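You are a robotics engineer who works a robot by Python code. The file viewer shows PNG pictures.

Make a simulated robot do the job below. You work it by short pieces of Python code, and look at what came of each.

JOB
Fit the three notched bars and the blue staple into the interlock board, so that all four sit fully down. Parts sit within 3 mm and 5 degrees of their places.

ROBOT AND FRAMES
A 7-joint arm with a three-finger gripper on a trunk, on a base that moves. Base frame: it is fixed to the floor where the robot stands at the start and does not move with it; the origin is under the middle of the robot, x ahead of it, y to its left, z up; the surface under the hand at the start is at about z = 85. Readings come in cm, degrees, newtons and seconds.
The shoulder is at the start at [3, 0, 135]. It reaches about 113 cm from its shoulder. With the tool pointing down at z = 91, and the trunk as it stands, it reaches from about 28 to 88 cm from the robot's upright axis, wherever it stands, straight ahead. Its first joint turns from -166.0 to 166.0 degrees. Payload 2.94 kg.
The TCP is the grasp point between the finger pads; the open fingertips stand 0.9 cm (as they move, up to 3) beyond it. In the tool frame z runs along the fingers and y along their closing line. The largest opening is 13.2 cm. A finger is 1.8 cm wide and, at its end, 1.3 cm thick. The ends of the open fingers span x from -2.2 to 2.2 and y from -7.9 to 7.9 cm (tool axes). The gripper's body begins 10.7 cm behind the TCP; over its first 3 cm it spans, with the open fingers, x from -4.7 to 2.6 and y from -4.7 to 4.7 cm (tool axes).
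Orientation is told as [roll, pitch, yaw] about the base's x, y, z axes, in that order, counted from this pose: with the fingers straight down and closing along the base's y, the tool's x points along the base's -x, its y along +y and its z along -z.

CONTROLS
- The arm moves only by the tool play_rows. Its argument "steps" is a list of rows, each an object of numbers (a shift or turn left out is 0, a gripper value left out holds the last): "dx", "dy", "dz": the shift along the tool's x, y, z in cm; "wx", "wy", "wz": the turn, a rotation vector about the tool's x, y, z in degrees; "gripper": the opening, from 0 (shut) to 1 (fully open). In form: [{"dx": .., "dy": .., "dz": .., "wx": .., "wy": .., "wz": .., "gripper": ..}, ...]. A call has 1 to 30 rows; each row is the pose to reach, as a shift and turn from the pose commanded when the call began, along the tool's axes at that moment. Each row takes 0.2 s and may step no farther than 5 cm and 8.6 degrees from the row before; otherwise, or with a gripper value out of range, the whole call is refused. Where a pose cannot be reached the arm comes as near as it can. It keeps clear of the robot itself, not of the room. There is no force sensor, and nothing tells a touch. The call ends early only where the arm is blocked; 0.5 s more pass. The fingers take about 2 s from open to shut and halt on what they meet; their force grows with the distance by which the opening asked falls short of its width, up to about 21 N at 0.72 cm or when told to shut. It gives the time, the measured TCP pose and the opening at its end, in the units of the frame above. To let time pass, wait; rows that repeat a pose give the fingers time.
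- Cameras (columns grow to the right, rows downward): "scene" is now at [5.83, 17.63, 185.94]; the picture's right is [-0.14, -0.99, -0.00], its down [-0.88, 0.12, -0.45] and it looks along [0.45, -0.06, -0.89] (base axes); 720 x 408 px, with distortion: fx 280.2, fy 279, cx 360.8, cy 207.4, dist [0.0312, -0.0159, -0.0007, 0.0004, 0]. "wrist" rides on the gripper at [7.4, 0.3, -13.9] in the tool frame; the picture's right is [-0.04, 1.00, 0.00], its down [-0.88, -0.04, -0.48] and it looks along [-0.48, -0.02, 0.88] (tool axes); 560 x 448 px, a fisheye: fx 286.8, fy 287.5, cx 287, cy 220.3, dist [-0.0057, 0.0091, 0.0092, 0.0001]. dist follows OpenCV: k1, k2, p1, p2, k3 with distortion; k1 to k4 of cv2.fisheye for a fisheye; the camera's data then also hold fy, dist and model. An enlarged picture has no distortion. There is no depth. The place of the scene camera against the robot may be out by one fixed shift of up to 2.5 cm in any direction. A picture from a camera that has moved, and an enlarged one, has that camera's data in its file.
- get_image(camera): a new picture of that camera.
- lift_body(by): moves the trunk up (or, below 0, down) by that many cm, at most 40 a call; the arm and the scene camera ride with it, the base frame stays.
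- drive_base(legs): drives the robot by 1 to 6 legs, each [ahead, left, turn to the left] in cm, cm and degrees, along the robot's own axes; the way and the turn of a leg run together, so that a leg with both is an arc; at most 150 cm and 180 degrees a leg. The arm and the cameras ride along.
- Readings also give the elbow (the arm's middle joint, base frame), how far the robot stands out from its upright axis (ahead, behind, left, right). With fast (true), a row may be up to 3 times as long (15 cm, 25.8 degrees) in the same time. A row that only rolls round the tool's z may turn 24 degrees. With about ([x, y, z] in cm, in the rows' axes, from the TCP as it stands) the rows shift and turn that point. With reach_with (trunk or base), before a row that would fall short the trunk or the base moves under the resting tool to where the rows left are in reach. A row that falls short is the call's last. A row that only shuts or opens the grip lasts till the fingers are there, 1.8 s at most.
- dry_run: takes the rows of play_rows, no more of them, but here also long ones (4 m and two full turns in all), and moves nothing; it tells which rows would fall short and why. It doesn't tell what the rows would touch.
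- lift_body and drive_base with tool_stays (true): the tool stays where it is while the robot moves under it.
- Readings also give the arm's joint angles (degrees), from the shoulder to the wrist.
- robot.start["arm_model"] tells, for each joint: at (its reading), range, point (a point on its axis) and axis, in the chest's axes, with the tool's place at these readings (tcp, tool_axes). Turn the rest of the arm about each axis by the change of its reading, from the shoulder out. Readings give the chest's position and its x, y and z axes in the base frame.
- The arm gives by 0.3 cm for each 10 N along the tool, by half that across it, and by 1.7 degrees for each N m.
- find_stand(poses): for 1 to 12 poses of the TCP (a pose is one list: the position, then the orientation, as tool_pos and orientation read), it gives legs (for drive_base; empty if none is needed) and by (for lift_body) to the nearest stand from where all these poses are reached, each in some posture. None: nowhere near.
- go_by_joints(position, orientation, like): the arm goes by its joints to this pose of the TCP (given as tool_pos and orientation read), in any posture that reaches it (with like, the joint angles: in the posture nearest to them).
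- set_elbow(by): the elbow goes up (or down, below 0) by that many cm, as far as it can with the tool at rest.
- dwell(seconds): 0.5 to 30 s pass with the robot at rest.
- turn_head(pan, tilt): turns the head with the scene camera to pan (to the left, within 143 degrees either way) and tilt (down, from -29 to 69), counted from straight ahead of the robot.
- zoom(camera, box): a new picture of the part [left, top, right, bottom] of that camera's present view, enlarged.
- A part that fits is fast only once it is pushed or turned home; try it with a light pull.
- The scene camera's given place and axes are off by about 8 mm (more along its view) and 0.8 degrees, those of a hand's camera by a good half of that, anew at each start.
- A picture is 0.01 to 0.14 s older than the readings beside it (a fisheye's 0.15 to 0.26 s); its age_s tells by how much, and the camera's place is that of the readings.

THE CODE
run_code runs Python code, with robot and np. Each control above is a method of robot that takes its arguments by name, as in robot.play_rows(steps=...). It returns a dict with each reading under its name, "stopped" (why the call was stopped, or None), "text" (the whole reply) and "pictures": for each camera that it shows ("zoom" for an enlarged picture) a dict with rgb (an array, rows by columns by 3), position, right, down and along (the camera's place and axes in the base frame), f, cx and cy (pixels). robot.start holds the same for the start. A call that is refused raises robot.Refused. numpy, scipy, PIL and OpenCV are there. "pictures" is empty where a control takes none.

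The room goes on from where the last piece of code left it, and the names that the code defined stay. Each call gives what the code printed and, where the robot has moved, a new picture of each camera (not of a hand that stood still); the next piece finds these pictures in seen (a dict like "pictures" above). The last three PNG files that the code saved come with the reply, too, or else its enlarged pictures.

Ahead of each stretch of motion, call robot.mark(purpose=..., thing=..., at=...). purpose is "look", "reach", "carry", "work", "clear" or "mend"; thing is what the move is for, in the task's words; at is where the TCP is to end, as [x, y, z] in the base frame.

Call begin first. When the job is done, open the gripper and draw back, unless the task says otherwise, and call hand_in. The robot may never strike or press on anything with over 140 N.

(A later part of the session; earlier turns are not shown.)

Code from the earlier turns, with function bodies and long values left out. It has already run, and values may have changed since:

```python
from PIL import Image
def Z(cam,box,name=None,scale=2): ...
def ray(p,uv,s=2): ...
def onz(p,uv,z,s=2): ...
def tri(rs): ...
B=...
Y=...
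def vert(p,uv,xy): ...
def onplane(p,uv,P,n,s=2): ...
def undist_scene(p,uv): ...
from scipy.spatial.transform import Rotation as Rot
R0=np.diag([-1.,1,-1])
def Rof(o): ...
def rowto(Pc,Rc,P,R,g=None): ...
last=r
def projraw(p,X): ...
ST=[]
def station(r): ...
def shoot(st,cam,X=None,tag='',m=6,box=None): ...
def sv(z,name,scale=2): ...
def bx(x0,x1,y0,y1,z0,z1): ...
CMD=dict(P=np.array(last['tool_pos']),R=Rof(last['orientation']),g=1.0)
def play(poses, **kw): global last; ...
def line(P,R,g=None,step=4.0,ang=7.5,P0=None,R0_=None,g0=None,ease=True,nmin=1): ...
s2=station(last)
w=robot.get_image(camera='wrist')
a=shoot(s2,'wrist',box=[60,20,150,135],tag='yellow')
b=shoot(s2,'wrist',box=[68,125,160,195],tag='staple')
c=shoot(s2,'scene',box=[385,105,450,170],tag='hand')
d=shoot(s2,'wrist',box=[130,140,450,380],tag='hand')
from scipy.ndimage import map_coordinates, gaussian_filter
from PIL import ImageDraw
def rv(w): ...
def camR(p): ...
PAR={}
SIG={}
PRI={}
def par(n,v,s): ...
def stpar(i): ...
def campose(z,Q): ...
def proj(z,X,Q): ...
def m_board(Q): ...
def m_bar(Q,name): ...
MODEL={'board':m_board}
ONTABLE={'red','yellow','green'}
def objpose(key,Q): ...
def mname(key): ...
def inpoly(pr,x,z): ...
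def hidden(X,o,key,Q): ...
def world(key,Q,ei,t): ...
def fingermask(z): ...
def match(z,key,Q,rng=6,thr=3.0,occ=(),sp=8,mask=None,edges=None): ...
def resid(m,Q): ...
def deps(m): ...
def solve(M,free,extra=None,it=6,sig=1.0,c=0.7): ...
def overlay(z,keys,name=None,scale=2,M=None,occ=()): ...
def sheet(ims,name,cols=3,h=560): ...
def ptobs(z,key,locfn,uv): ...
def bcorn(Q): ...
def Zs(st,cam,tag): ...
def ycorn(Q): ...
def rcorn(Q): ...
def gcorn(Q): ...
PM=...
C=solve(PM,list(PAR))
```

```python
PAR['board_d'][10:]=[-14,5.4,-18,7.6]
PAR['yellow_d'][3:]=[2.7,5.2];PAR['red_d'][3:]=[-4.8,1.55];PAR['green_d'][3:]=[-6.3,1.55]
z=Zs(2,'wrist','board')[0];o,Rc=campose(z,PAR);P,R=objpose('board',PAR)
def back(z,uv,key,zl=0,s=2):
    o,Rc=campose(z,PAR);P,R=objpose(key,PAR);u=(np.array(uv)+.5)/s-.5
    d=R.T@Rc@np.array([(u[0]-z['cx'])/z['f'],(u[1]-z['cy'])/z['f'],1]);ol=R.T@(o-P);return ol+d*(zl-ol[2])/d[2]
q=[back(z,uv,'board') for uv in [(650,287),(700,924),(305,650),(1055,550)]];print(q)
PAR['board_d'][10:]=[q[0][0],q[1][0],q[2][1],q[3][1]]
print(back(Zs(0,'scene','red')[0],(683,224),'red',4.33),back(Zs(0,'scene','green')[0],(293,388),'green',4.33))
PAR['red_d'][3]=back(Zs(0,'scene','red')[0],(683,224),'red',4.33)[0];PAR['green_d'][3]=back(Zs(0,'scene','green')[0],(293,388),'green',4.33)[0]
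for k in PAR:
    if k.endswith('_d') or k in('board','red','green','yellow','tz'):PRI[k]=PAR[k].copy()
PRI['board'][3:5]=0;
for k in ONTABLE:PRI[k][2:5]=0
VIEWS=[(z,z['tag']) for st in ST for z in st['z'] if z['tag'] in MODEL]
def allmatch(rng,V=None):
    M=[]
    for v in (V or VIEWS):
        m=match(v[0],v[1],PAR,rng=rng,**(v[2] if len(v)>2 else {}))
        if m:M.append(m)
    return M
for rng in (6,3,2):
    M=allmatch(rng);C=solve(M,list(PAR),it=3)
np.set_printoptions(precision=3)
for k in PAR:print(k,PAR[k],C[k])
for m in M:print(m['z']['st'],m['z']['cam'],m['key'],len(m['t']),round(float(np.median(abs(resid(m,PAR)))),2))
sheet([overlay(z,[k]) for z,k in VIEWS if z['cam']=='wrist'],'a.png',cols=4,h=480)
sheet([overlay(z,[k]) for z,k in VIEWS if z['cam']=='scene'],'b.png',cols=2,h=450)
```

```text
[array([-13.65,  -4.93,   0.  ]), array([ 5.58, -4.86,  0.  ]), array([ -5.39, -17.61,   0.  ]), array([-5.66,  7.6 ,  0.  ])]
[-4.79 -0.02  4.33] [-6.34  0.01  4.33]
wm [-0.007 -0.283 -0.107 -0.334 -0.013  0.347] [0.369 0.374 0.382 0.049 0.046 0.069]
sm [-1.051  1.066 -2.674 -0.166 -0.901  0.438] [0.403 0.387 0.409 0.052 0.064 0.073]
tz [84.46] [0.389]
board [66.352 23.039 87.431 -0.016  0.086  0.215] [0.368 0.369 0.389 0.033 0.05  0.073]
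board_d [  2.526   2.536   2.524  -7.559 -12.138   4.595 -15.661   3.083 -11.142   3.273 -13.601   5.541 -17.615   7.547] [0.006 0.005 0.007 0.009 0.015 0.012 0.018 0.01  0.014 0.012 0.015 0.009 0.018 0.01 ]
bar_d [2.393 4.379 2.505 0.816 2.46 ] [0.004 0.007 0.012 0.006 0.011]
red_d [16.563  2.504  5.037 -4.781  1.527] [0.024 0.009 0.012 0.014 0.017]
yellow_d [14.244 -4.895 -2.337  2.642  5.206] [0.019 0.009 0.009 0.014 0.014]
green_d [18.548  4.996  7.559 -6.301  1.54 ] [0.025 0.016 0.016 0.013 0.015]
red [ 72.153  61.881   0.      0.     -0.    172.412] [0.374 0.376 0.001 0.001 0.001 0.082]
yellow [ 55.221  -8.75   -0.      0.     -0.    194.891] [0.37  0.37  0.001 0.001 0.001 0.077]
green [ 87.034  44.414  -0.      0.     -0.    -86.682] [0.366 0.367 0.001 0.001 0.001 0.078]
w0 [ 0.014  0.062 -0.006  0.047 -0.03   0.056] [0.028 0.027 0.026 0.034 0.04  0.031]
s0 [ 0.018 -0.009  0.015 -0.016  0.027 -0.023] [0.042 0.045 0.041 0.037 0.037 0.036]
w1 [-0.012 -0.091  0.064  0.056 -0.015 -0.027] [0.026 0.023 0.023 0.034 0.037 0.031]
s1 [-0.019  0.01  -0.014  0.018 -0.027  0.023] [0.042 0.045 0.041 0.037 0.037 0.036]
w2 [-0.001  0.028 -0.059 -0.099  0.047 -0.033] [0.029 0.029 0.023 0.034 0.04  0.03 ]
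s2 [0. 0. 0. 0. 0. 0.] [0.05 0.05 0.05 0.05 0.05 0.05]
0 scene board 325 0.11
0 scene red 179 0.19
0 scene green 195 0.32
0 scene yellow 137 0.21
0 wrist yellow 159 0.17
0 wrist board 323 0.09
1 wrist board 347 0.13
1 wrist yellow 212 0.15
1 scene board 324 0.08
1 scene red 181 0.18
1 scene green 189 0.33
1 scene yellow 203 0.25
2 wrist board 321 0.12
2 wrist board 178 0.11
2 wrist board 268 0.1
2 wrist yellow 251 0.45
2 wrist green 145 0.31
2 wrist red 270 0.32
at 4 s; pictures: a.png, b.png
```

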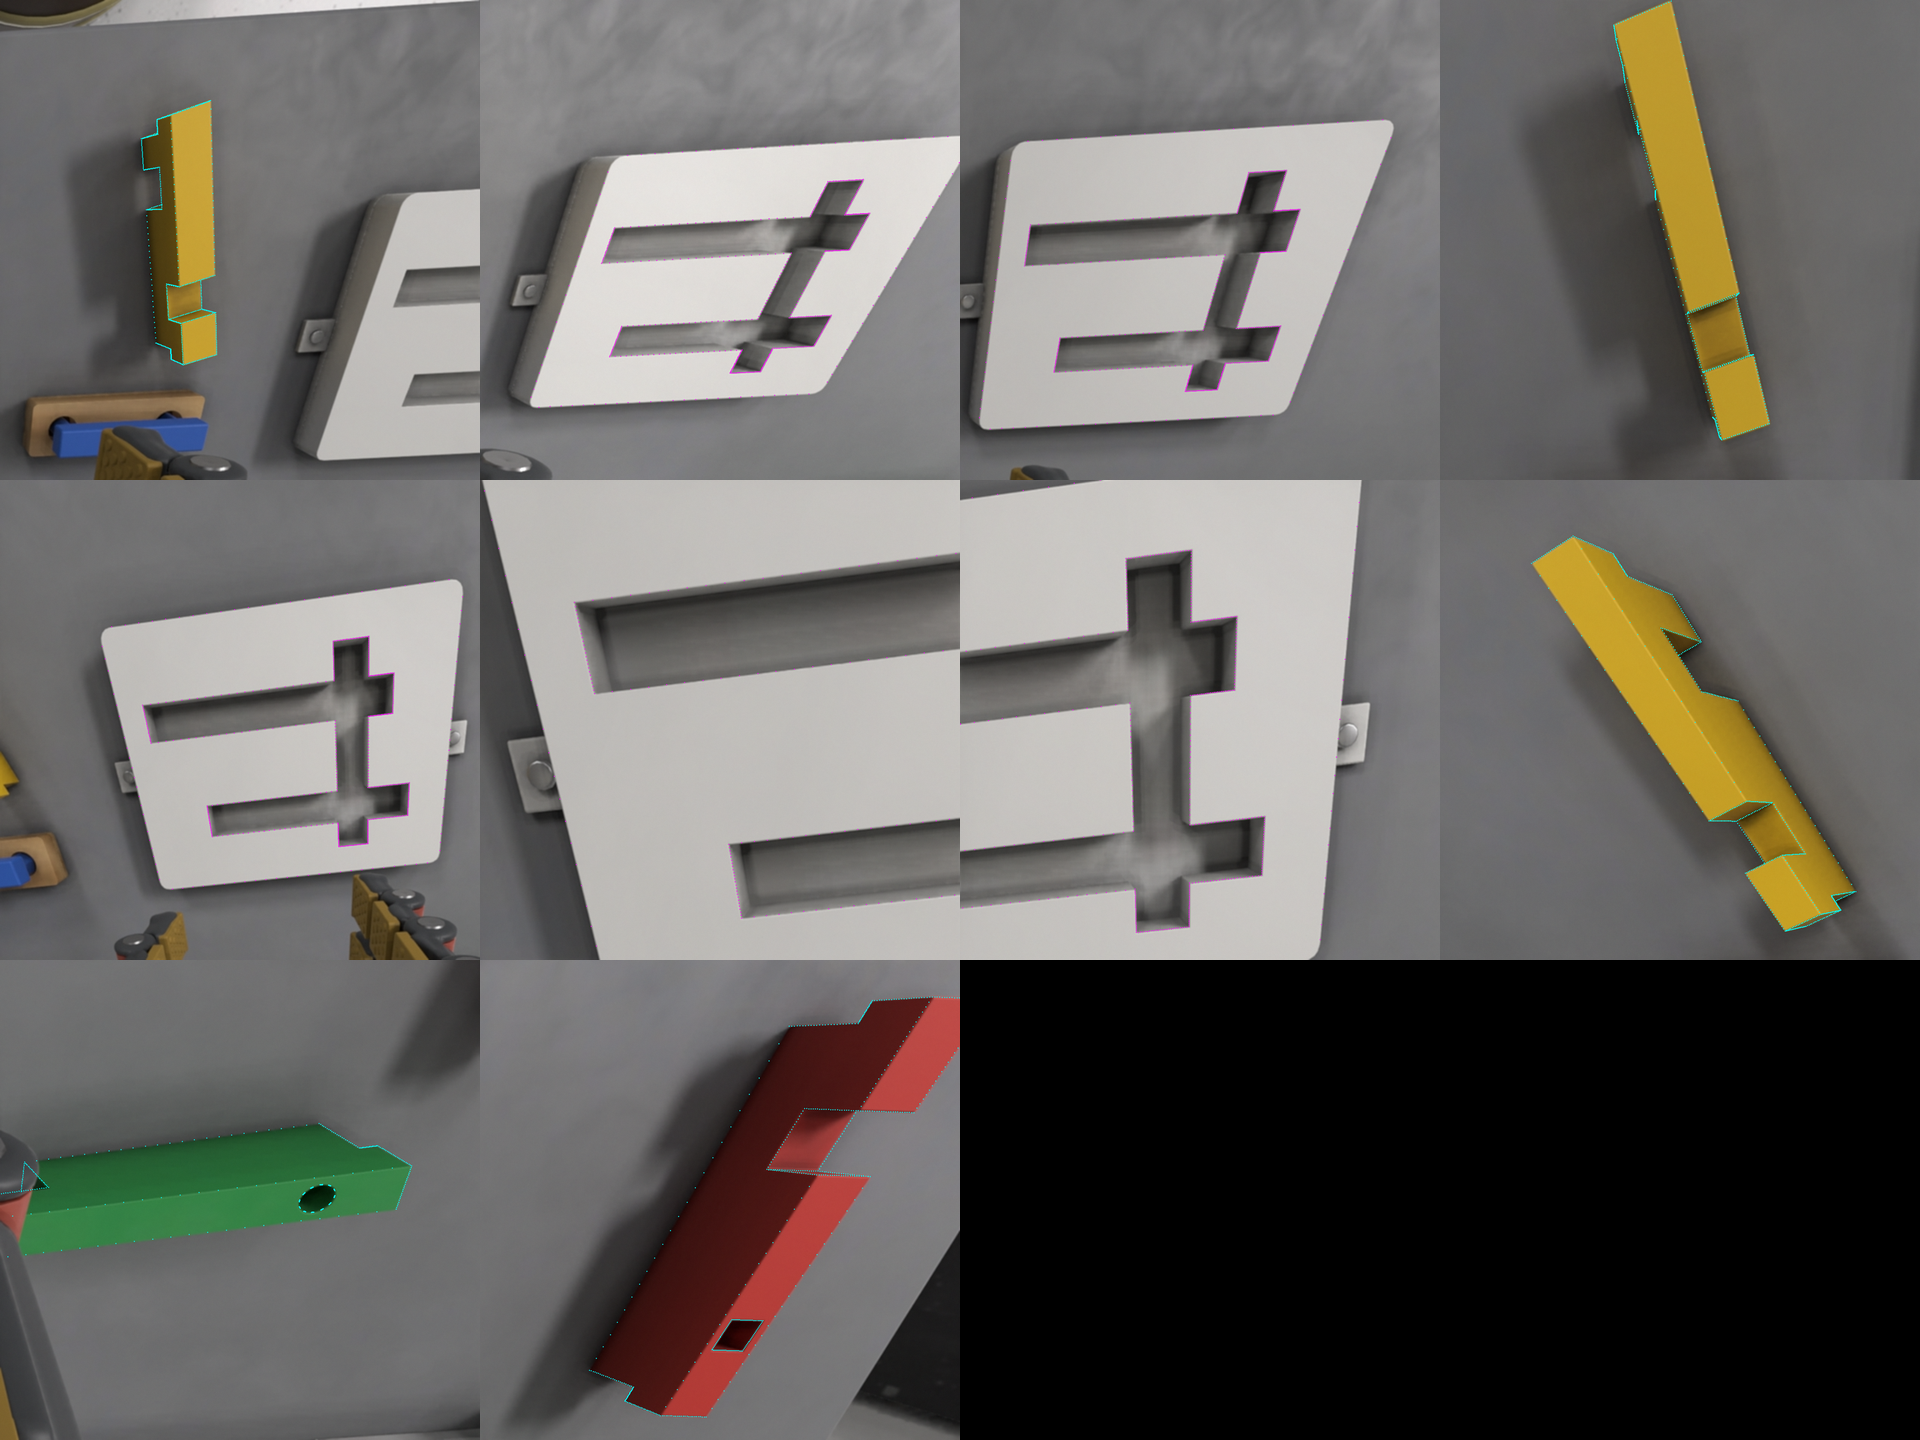

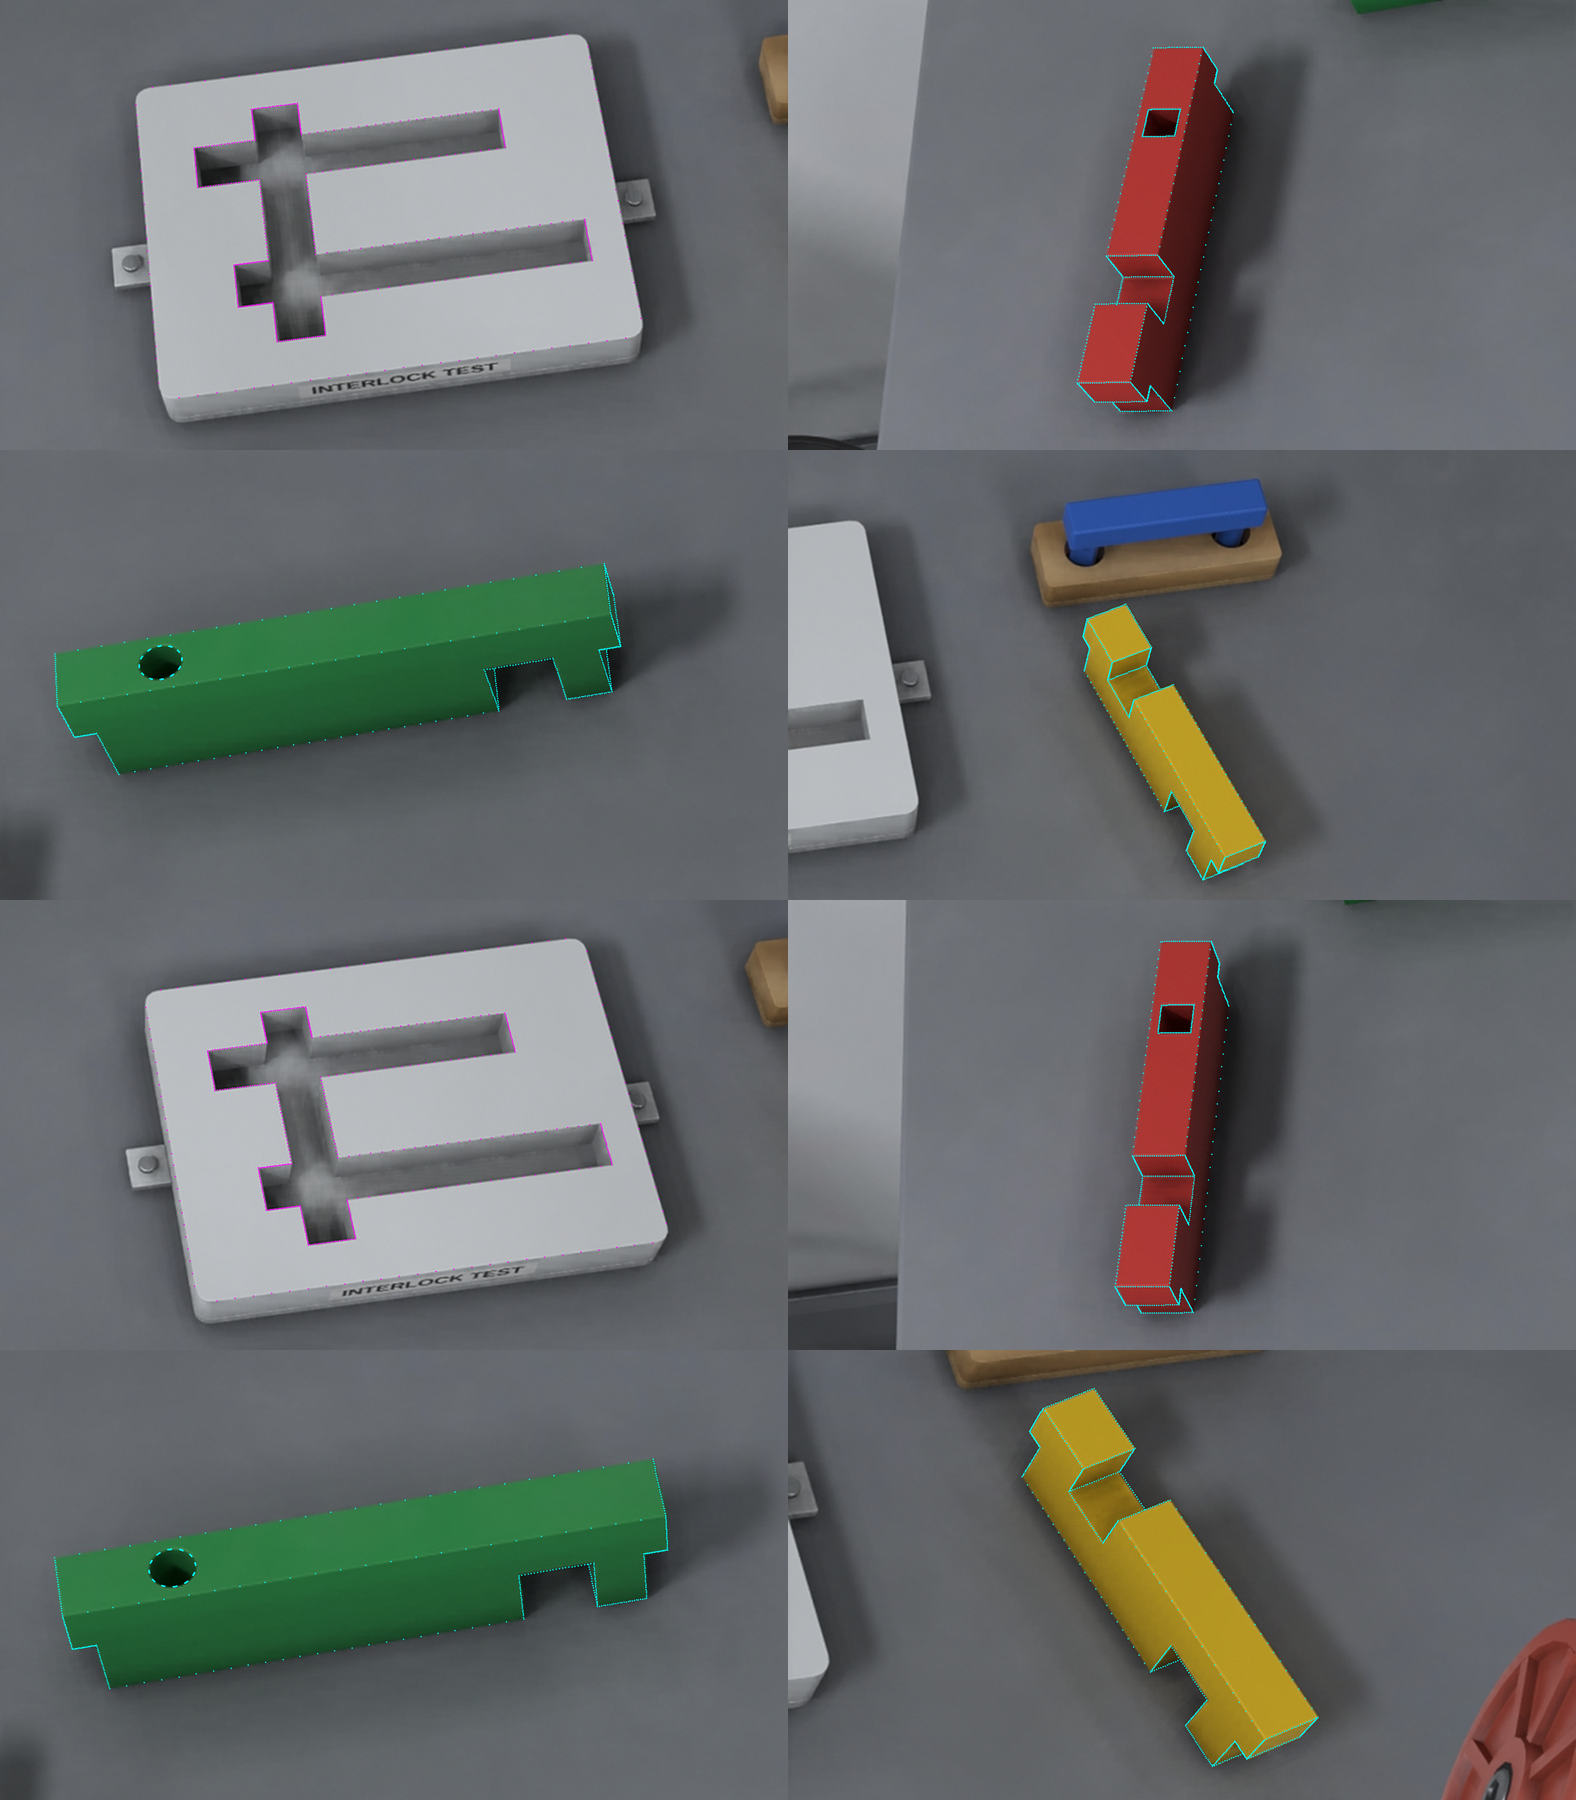

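```python
robot.mark(purpose='reach',thing='red notched bar',at=[72.3,61.9,90.4])
Pg=np.array([72.35,61.85,97.5]);Rg=Rof([0,0,-7.6])
play(line(Pg,Rg,g=0.33))
s3=station(last);stpar(3)
def objpts(key):
    E,_=MODEL[mname(key)](PAR);P,R=objpose(key,PAR);return E.reshape(-1,3)@R.T+P
a=shoot(s3,'wrist',objpts('red'),tag='red',m=12);overlay(a,['red'],'a.png')
shoot(s3,'wrist',box=[0,0,150,130],tag='board');shoot(s3,'wrist',objpts('green'),tag='green',m=10)
b=shoot(s3,'wrist',box=[215,130,365,280],tag='hand');sv(b,'b.png')
c=shoot(s3,'scene',box=[260,150,330,220],tag='hand');sv(c,'c.png')
```

```text
t 8.3 pos [72.1, 61.85, 97.82] ori [0.0, -0.1, -7.8] open 4.32 stopped None | cmd [72.35 61.85 97.5 ] j [-33.0, 53.9, 19.4, 60.4, -0.1, 46.0, 40.9] chest [7.82, 21.82, 134.92]
at 8 s; pictures: scene, wrist, a.png, b.png, c.png
```

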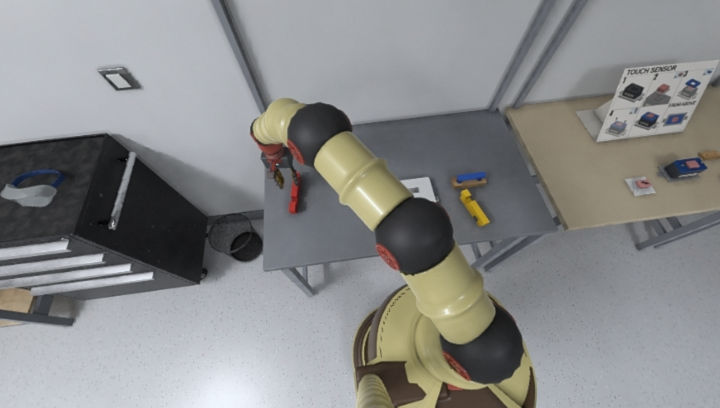

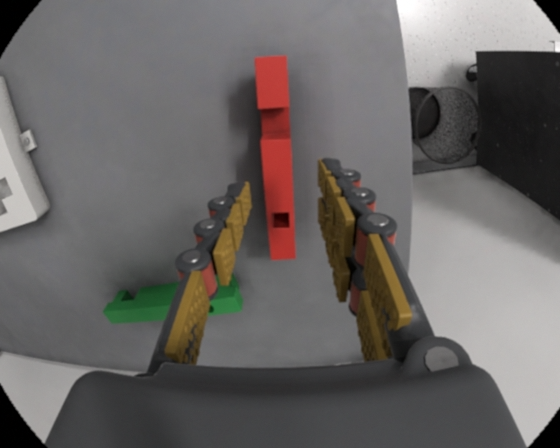

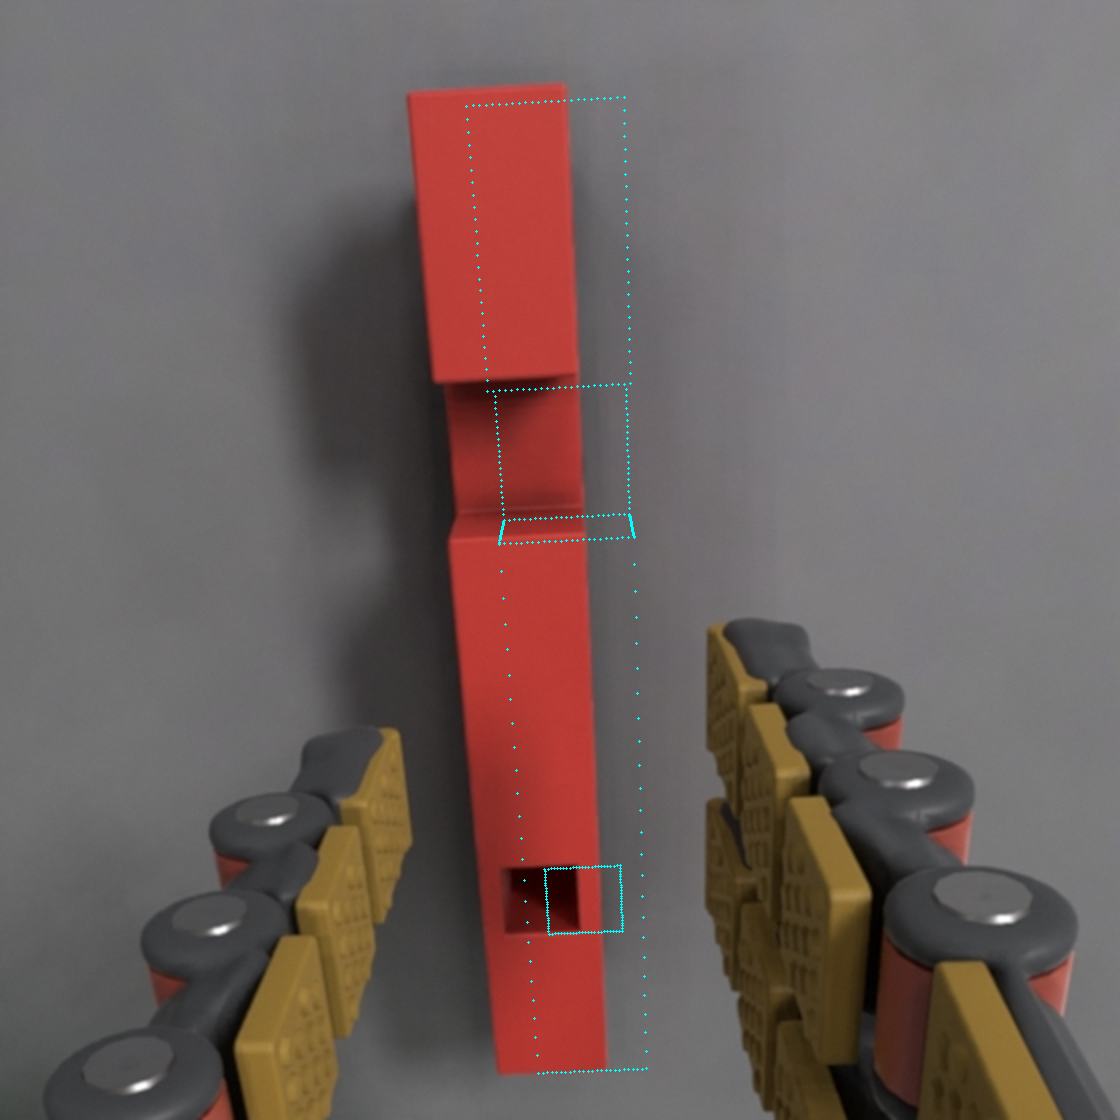

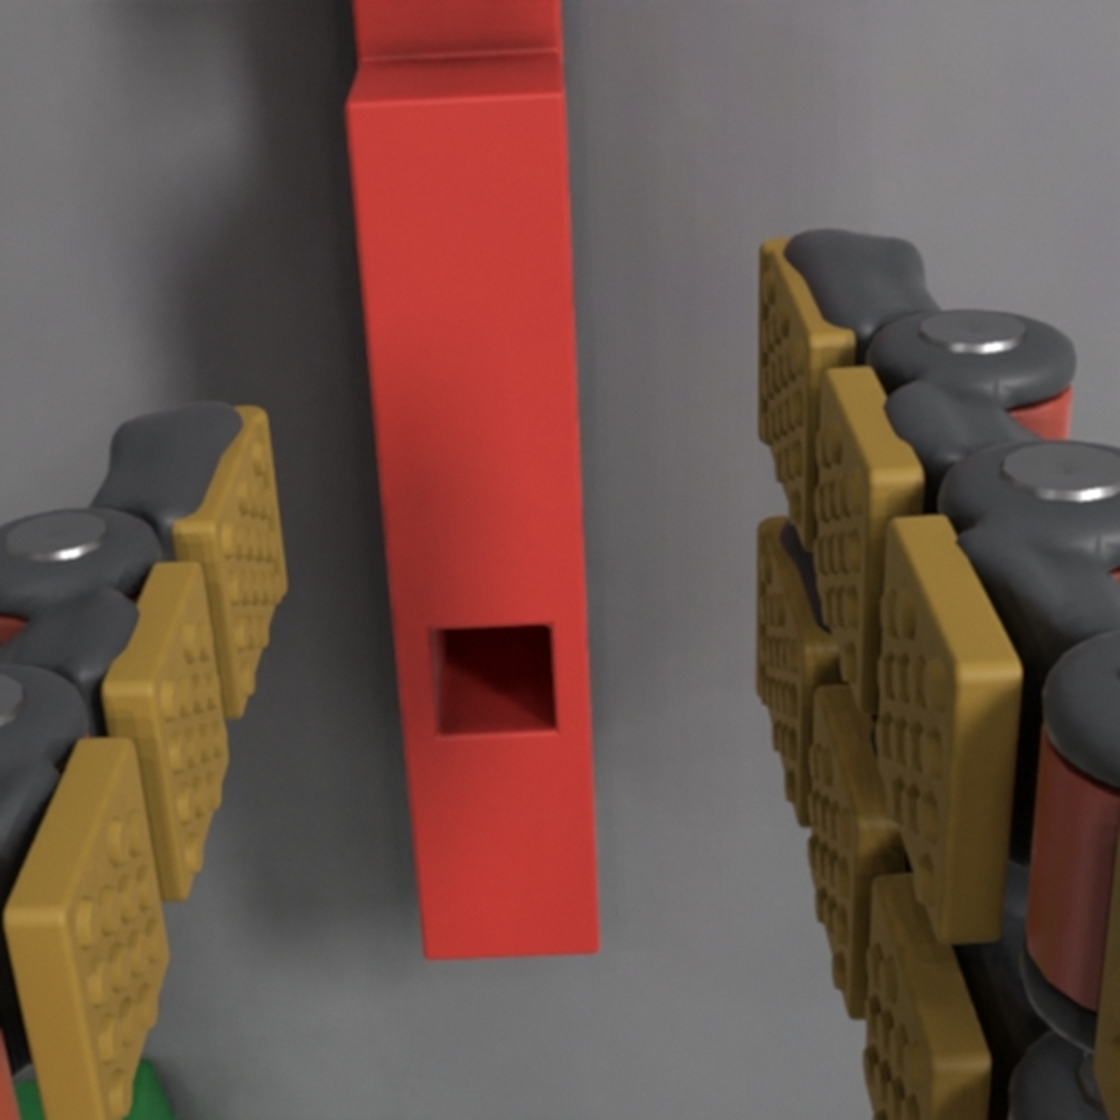

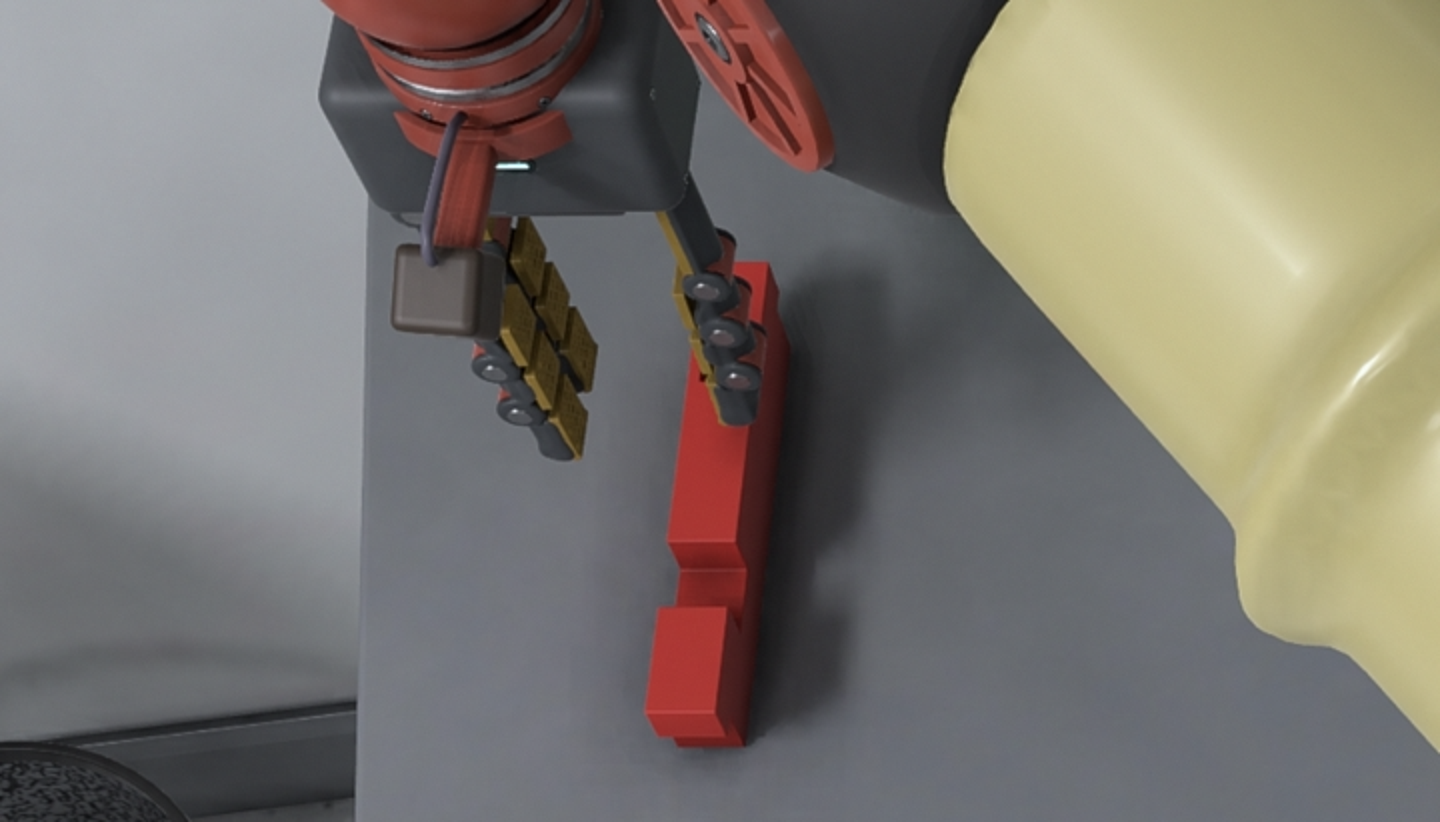

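```python
for i in range(4):
    SIG['w%d'%i][:]=[.06]*3+[.1]*3;SIG['s%d'%i][:]=[.08]*3+[.1]*3
SIG['w0'][:]=[.2,.2,.06,.1,.1,.2];SIG['s0'][:]=[.2,.2,.08,.1,.1,.2]
def stpar(i):
    if 'w%d'%i not in PAR:
        par('w%d'%i,[0]*6,[.06]*3+[.1]*3);par('s%d'%i,[0]*6,[.08]*3+[.1]*3)
z=Zs(3,'wrist','red')[0]
pm=ptobs(z,'red',lambda Q:rcorn(Q)[:8],[(607,1070),(498,1074),(586,533),(449,540),(579,374),(433,382),(566,84),(407,93)])
print(pm['fn'](PAR))
solve(M+[pm],list(PAR),it=4);print(pm['fn'](PAR))
VIEWS=[(z,z['tag']) for st in ST for z in st['z'] if z['tag'] in MODEL]
sheet([overlay(z,[k]) for z,k in VIEWS if z['st']==3],'a.png',cols=3,h=600)
for rng in (6,3,2):
    M=allmatch(rng);C=solve(M,list(PAR),it=3)
for k in PAR:print(k,PAR[k],C[k])
for m in M:print(m['z']['st'],m['z']['cam'],m['key'],len(m['t']),round(float(np.median(abs(resid(m,PAR)))),2))
for st in ST:
    R=Rof(st['o']);print(st['i'],R.T@(st['wrist']['position']-st['P']),Rot.from_matrix(R.T@camR(st['wrist'])).as_euler('xyz',degrees=True))
```

```text
[19.811 -0.541 20.304 -0.365 24.124  2.203 25.164  2.068 25.839  4.999 27.499  4.755 29.002  6.634 29.915  6.68 ]
[ 0.184 -0.034  0.165  0.217 -0.417 -0.569 -0.214 -0.646 -0.141  0.79   0.564  0.6    0.336 -0.189  0.078 -0.104]
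wm [-0.005 -0.09   0.041 -0.357  0.115  0.157] [0.375 0.377 0.384 0.06  0.065 0.088]
sm [-0.726  0.72  -1.593 -0.146 -0.909  0.2  ] [0.429 0.397 0.421 0.077 0.094 0.111]
tz [85.042] [0.392]
board [66.45  22.807 87.971 -0.01   0.068  0.467] [0.371 0.373 0.392 0.032 0.048 0.08 ]
board_d [  2.493   2.503   2.49   -7.461 -11.981   4.534 -15.46    3.041 -10.998   3.229 -13.423   5.469 -17.391   7.45 ] [0.006 0.005 0.007 0.01  0.017 0.012 0.021 0.01  0.016 0.012 0.017 0.01  0.022 0.011]
bar_d [2.364 4.319 2.469 0.806 2.47 ] [0.004 0.007 0.011 0.006 0.01 ]
red_d [16.332  2.472  4.967 -4.716  1.501] [0.025 0.008 0.01  0.013 0.013]
yellow_d [14.063 -4.83  -2.31   2.606  5.137] [0.022 0.01  0.009 0.014 0.014]
green_d [18.295  4.933  7.46  -6.217  1.514] [0.026 0.014 0.015 0.013 0.014]
red [ 71.993  61.13    0.      0.     -0.    172.613] [0.373 0.375 0.001 0.001 0.001 0.086]
yellow [ 55.598  -8.627  -0.      0.     -0.    195.129] [0.379 0.38  0.001 0.001 0.001 0.084]
green [ 86.754  43.966  -0.      0.     -0.    -86.394] [0.362 0.364 0.001 0.001 0.001 0.083]
w0 [ 0.277  0.489 -0.031  0.026 -0.031  0.09 ] [0.09  0.072 0.045 0.057 0.068 0.058]
s0 [ 0.211  0.159  0.065  0.002  0.043 -0.029] [0.091 0.106 0.061 0.073 0.072 0.091]
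w1 [-0.005 -0.009 -0.008  0.149 -0.079 -0.023] [0.052 0.05  0.039 0.059 0.069 0.057]
s1 [-0.036 -0.024 -0.063  0.008 -0.043  0.01 ] [0.075 0.075 0.061 0.073 0.072 0.089]
w2 [-0.045 -0.096  0.045 -0.165  0.071 -0.007] [0.041 0.038 0.034 0.054 0.058 0.056]
s2 [0. 0. 0. 0. 0. 0.] [0.08 0.08 0.08 0.1  0.1  0.1 ]
w3 [ 0.027  0.06  -0.007  0.005  0.034  0.003] [0.057 0.055 0.04  0.059 0.061 0.057]
s3 [0. 0. 0. 0. 0. 0.] [0.08 0.08 0.08 0.1  0.1  0.1 ]
0 scene board 325 0.09
0 scene red 177 0.21
0 scene green 196 0.28
0 scene yellow 137 0.21
0 wrist yellow 159 0.15
0 wrist board 323 0.09
1 wrist board 346 0.07
1 wrist yellow 209 0.1
1 scene board 324 0.09
1 scene red 181 0.19
1 scene green 192 0.3
1 scene yellow 204 0.3
2 wrist board 320 0.13
2 wrist board 178 0.12
2 wrist board 266 0.09
2 wrist yellow 252 0.37
2 wrist green 145 0.27
2 wrist red 257 0.31
3 wrist red 178 0.16
3 wrist board 60 0.33
3 wrist green 156 0.21
0 [  7.474   0.324 -13.956] [-28.391  -0.096  92.512]
1 [  7.373   0.376 -13.887] [-28.263   0.02   92.46 ]
2 [  7.394   0.255 -13.865] [-28.403   0.018  92.545]
3 [  7.319   0.256 -13.713] [-28.345  -0.106  92.283]
at 8 s; pictures: a.png
```

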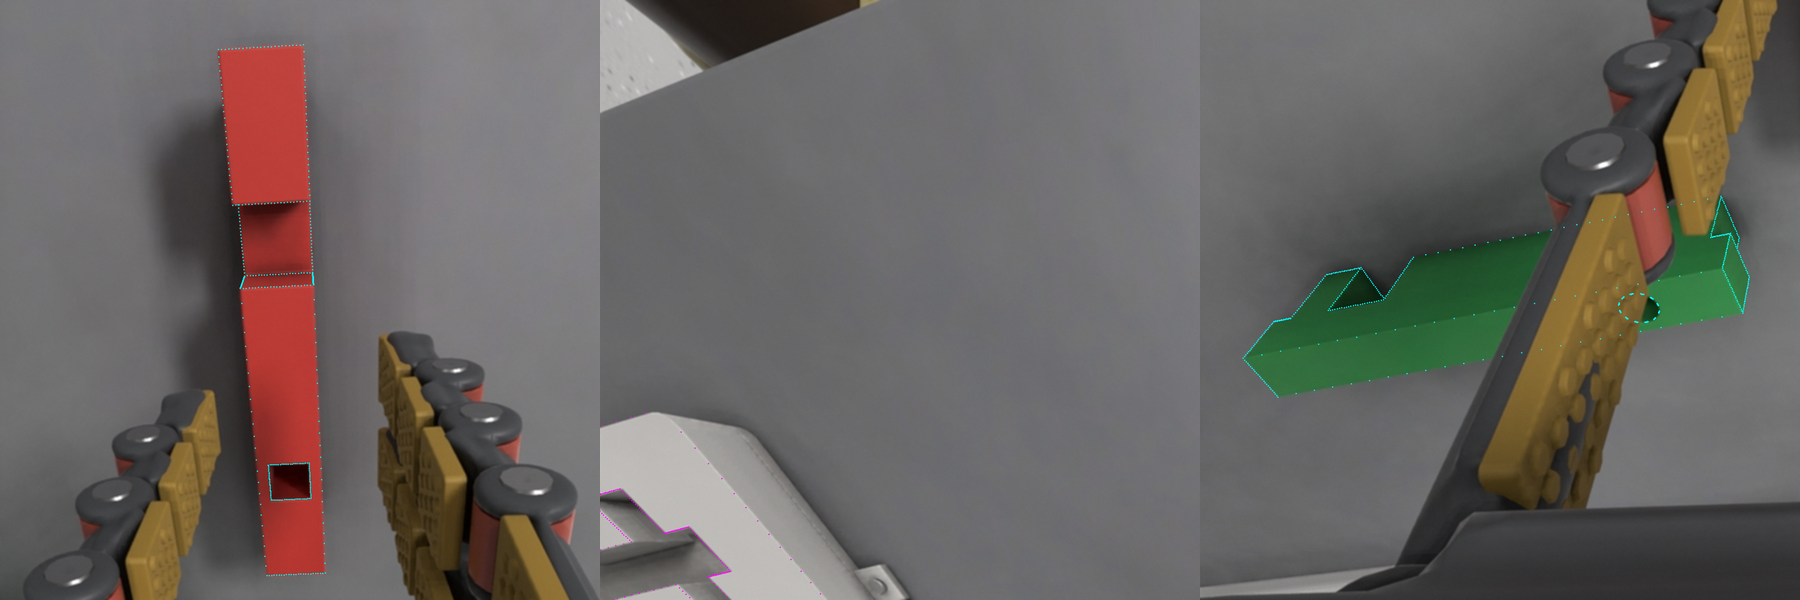

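```python
SIG['w0'][:]=[.6,.6,.06,.1,.1,.4];SIG['s0'][:]=[.6,.6,.08,.1,.1,.4]
for rng in (2,):
    M=allmatch(rng);C=solve(M,list(PAR),it=3)
for k in ['wm','sm','tz','board','red','bar_d','w0','s0']:print(k,PAR[k])
Mt=np.array([7.39,0.30,-13.87]);MR=Rot.from_euler('xyz',[-28.35,-0.04,92.45],degrees=True).as_matrix()
def toolpose(p):
    R=camR(p)@MR.T;return p['position']-R@Mt,R
def ori(R): return Rot.from_matrix(R@R0.T).as_euler('xyz',degrees=True)
for st in ST:
    P,R=toolpose(st['wrist']);print(st['i'],P,ori(R),st['P'],st['o'])
def rayT(z,uv,s=2):
    u=(np.array(uv)+.5)/s-.5;d=np.array([(u[0]-z['cx'])/z['f'],(u[1]-z['cy'])/z['f'],1])
    return Mt+MR@PAR['wm'][:3],MR@rv(PAR['wm'][3:])@d
h3=Zs(3,'wrist','hand')[0];h2=Zs(2,'wrist','hand')[0];h0=Zs(0,'wrist','staple')[0]
for z,op,L in [(h3,4.32,[((266,409),-1),((287,588),-1),((760,243),1),((760,440),1),((757,521),1),((757,690),1),((220,521),-1),((812,334),1)]),(h2,7.3,[((374,310),-1),((385,378),-1),((703,237),1),((701,313),1),((697,347),1),((696,414),1)]),(h0,13.21,[((437,585),1),((391,888),1),((368,1012),1)])]:
    for uv,sg in L:
        o,d=rayT(z,uv);print(op,uv,o+d*(sg*op/2-o[1])/d[1],'  at z=2.8:',o+d*(2.8-o[2])/d[2])
```

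```text
wm [-0.032 -0.021  0.072 -0.361  0.132  0.13 ]
sm [-0.613  0.651 -1.49  -0.146 -0.939  0.159]
tz [85.096]
board [66.531 22.79  88.022 -0.011  0.065  0.505]
red [ 72.043  61.076   0.      0.     -0.    172.652]
bar_d [2.361 4.314 2.466 0.805 2.471]
w0 [ 0.347  0.56  -0.032  0.02  -0.015  0.101]
s0 [ 0.276  0.23   0.066 -0.004  0.047 -0.041]
0 [ 60.235 -32.118 119.542] [ 0.042  0.061 -0.062] [ 60.31 -32.12 119.45] [0.1 0.1 0. ]
1 [ 67.476 -10.65  119.476] [0.064 0.184 0.19 ] [ 67.48 -10.74 119.47] [0.  0.1 0.2]
2 [ 68.496  16.186 110.142] [-0.345 -0.156 -3.094] [ 68.49  16.23 110.14] [-0.4 -0.1 -3. ]
3 [72.165 61.802 97.662] [-0.066 -0.092 -7.633] [72.1  61.85 97.82] [ 0.  -0.1 -7.8]
4.32 (266, 409) [ 1.501 -2.16   1.695]   at z=2.8: [ 1.082 -2.333  2.8  ]
4.32 (287, 588) [-0.137 -2.16   1.719]   at z=2.8: [-0.66  -2.329  2.8  ]
4.32 (760, 243) [1.796 2.16  4.706]   at z=2.8: [2.371 1.965 2.8  ]
4.32 (760, 440) [-0.105  2.16   4.524]   at z=2.8: [0.599 1.982 2.8  ]
4.32 (757, 521) [-1.062  2.16   4.735]   at z=2.8: [-0.181  1.962  2.8  ]
4.32 (757, 690) [-2.913  2.16   4.569]   at z=2.8: [-1.922  1.978  2.8  ]
4.32 (220, 521) [ 1.681 -2.16  -0.921]   at z=2.8: [ 0.035 -2.862  2.8  ]
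4.32 (812, 334) [2.253 2.16  0.807]   at z=2.8: [1.554 2.418 2.8  ]
7.3 (374, 310) [ 1.281 -3.65   1.99 ]   at z=2.8: [ 0.968 -3.851  2.8  ]
7.3 (385, 378) [-0.351 -3.65   2.008]   at z=2.8: [-0.738 -3.846  2.8  ]
7.3 (703, 237) [1.981 3.65  3.897]   at z=2.8: [2.315 3.44  2.8  ]
7.3 (701, 313) [0.219 3.65  3.651]   at z=2.8: [0.568 3.485 2.8  ]
7.3 (697, 347) [-0.786  3.65   3.926]   at z=2.8: [-0.267  3.435  2.8  ]
7.3 (696, 414) [-2.488  3.65   3.595]   at z=2.8: [-2.037  3.495  2.8  ]
13.21 (437, 585) [2.168 6.605 1.358]   at z=2.8: [1.673 7.208 2.8  ]
13.21 (391, 888) [0.342 6.605 1.317]   at z=2.8: [-0.348  7.227  2.8  ]
13.21 (368, 1012) [-0.493  6.605  1.358]   at z=2.8: [-1.242  7.208  2.8  ]
at 8 s; pictures: none, as the robot has not moved
```

```python
par('tips',[2.9,2.8,0.9,0.87],[.15,.3,.08,.03])
def tipobs(z,op,k,L):
    uv=(np.array([l[0] for l in L],float)+.5)/2-.5
    def fn(Q):
        hw=Q['tips'][3]
        X=np.array([(l[2]+l[3]*hw,l[1]*op/2,Q['tips'][k]) for l in L]);c=(X-Mt-MR@Q['wm'][:3])@(MR@rv(Q['wm'][3:]))
        return (np.stack([z['cx']+z['f']*c[:,0]/c[:,2],z['cy']+z['f']*c[:,1]/c[:,2]],1)-uv).ravel()
    return dict(fn=fn,deps={'wm','tips'},w=1/(z['f']*0.03/18)**2)
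TP=[tipobs(h3,4.32,0,[((266,409),-1,0,1),((287,588),-1,0,-1),((760,243),1,1.25,1),((760,440),1,1.25,-1),((757,521),1,-1.25,1),((757,690),1,-1.25,-1)]),
tipobs(h2,7.3,1,[((374,310),-1,0,1),((385,378),-1,0,-1),((703,237),1,1.25,1),((701,313),1,1.25,-1),((697,347),1,-1.25,1),((696,414),1,-1.25,-1)]),
tipobs(h0,13.21,2,[((437,585),1,1.25,1),((391,888),1,1.25,-1),((368,1012),1,-1.25,1)])]
C=solve(M+TP,list(PAR),it=3)
for k in ['wm','tips','tz','board','red','bar_d','w3']:print(k,PAR[k],C[k])
print(MR@PAR['wm'][:3],[m['fn'](PAR) for m in TP])
def truetool(st):
    P,R=toolpose(st['wrist']);n=PAR['w%d'%st['i']];R2=rv(n[3:])@R
    return st['wrist']['position']+n[:3]-R2@Mt,R2
P,R=truetool(s3);print(P,ori(R),CMD['P'],ori(CMD['R']))
```

```text
wm [ 0.173  0.115  0.173 -0.348  0.099  0.187] [0.021 0.038 0.069 0.059 0.062 0.072]
tips [2.917 2.75  0.898 0.873] [0.076 0.077 0.069 0.008]
tz [85.082] [0.095]
board [66.712 22.973 88.007 -0.01   0.071  0.455] [0.044 0.04  0.094 0.032 0.048 0.07 ]
red [ 72.256  61.242   0.      0.     -0.    172.6  ] [0.058 0.058 0.001 0.001 0.001 0.076]
bar_d [2.361 4.313 2.465 0.805 2.47 ] [0.004 0.007 0.011 0.006 0.01 ]
w3 [ 0.029  0.04   0.011 -0.004  0.024  0.023] [0.055 0.056 0.04  0.059 0.061 0.056]
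[-0.191  0.165  0.098] [array([-0.161,  0.271, -0.302, -0.024, -0.419,  2.692, -1.223,  0.583, -0.048, -1.005, -0.751, -1.114]), array([-0.338, -0.898, -0.229,  0.097,  0.702,  0.873, -0.285,  0.976,  0.913, -0.652, -0.325, -0.835]), array([ 0.547,  2.865, -0.216, -0.625,  1.767, -3.35 ])]
[72.189 61.845 97.67 ] [-0.073 -0.069 -7.61 ] [72.35 61.85 97.5 ] [ 0.   0.  -7.6]
at 8 s; pictures: none, as the robot has not moved
```

```python
def cmd_for(Pd,Rd,st):
    P,R=truetool(st)
    return st['cP']+(np.array(Pd)-P), Rd@R.T@st['cR']
s3['cP']=CMD['P'].copy();s3['cR']=CMD['R'].copy()
_station=station
def station(r=None):
    st=_station(last);st['cP']=CMD['P'].copy();st['cR']=CMD['R'].copy();stpar(st['i']);return st
P,R=objpose('red',PAR)
Pd=P+R@np.array([-0.2,0,PAR['bar_d'][1]+1.5]);Rd=Rof([0,0,PAR['red'][5]-180])
Pc,Rc=cmd_for(Pd,Rd,s3);print(Pd,Pc,ori(Rc))
robot.mark(purpose='reach',thing='red notched bar',at=[float(x) for x in Pd])
mid=Pc+[0,0,3.2]
play(line(mid,Rc,step=1.8,ease=False)+line(Pc,Rc,P0=mid,R0_=Rc,step=1.2,ease=False))
s4=station()
a=shoot(s4,'wrist',objpts('red'),tag='red',m=10);overlay(a,['red'],'a.png')
c=shoot(s4,'scene',box=[265,160,325,220],tag='hand');overlay(c,['red'],'c.png')
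P,R=toolpose(s4['wrist']);print(P,ori(R))
```

```text
[72.454 61.216 90.895] [72.615 61.221 90.725] [ 0.073  0.069 -7.39 ]
t 10.1 pos [72.53, 61.27, 90.98] ori [0.0, -0.1, -7.8] open 4.32 stopped None | cmd [72.615 61.221 90.725] j [-32.6, 60.4, 20.0, 56.5, -0.1, 42.7, 40.5] chest [7.84, 21.82, 134.92]
[72.598 61.354 90.986] [-0.058 -0.119 -7.784]
at 10 s; pictures: scene, wrist, a.png, c.png
```

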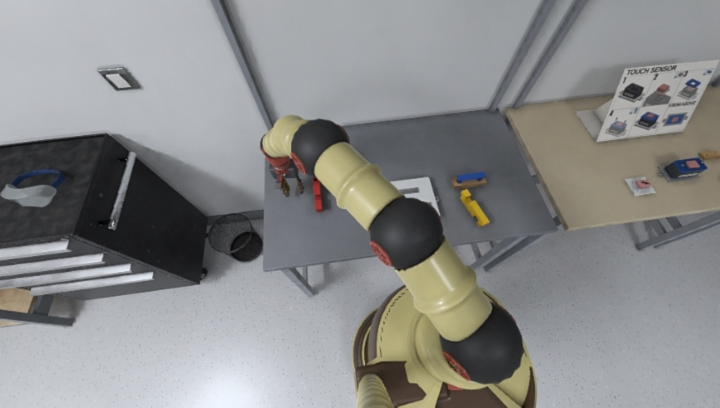

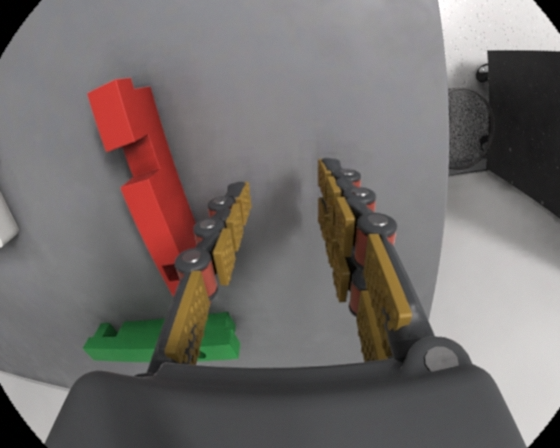

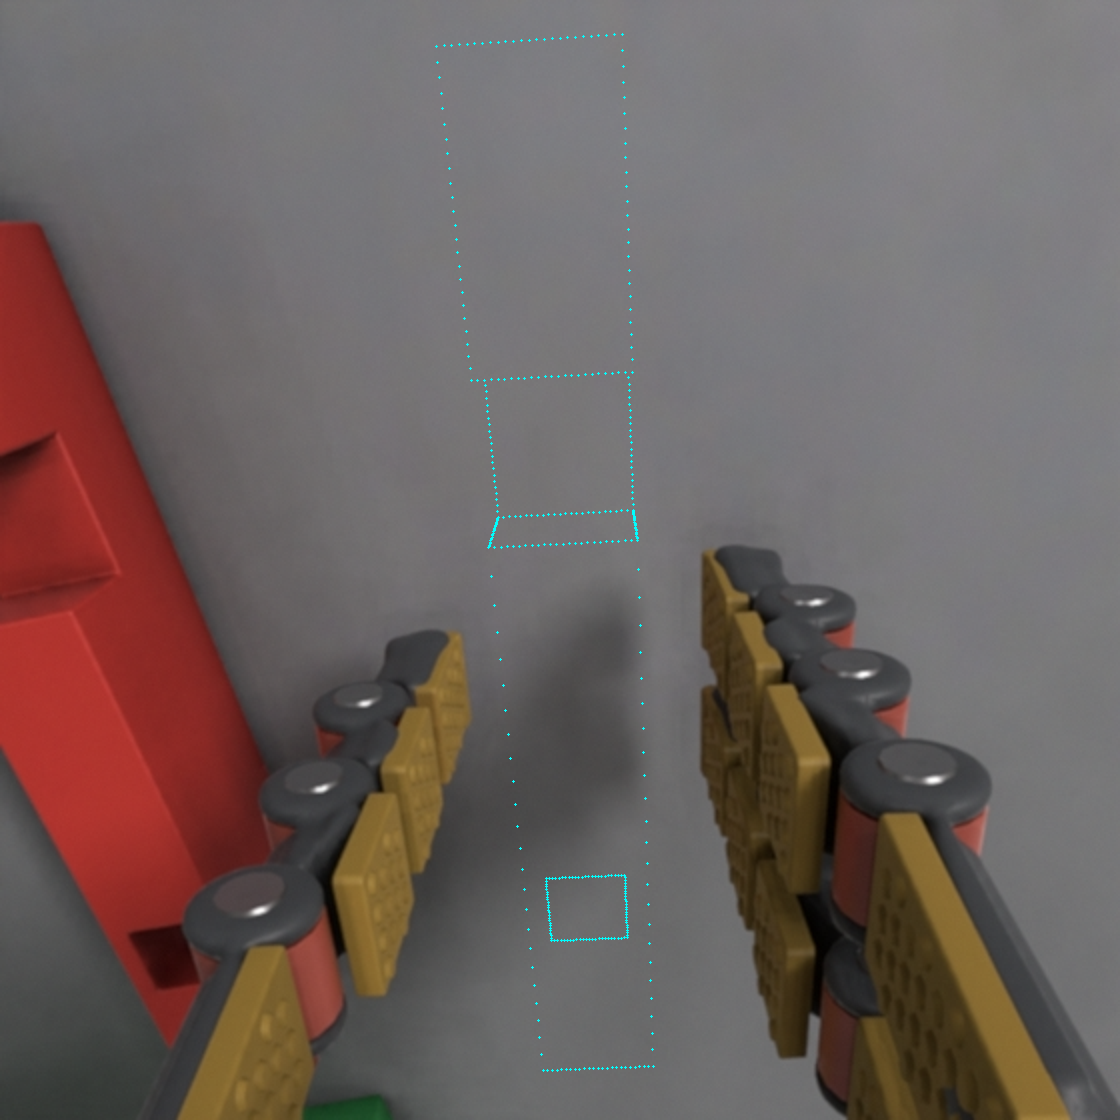

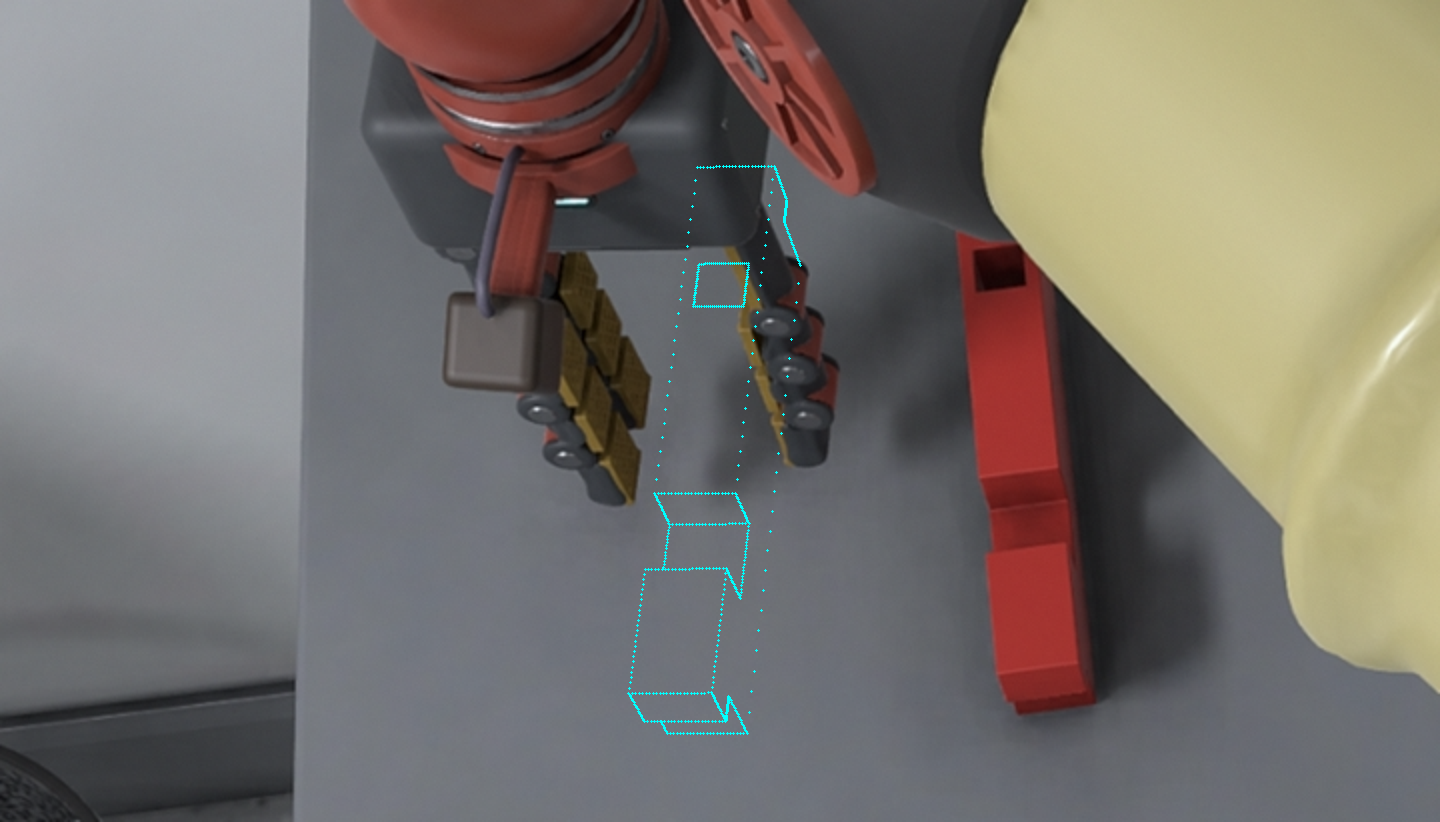

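```python
s4['z']=[]
a=shoot(s4,'wrist',box=[75,65,215,305],tag='red@b');c=shoot(s4,'scene',box=[298,170,340,218],tag='red@b')
g=shoot(s4,'wrist',box=[75,290,250,380],tag='green')
sv(a,'a.png');sv(c,'b.png')
y=shoot(s4,'scene',box=[445,165,500,230],tag='yellow')
sheet([overlay(g,['green']),overlay(y,['yellow'])],'c.png',cols=2,h=500)
print(np.abs(s4['wrist']['rgb'].astype(int)-robot.get_image(camera='wrist')['pictures']['wrist']['rgb']).mean())
```

```text
6.377634725765306
at 10 s; pictures: a.png, b.png, c.png
```

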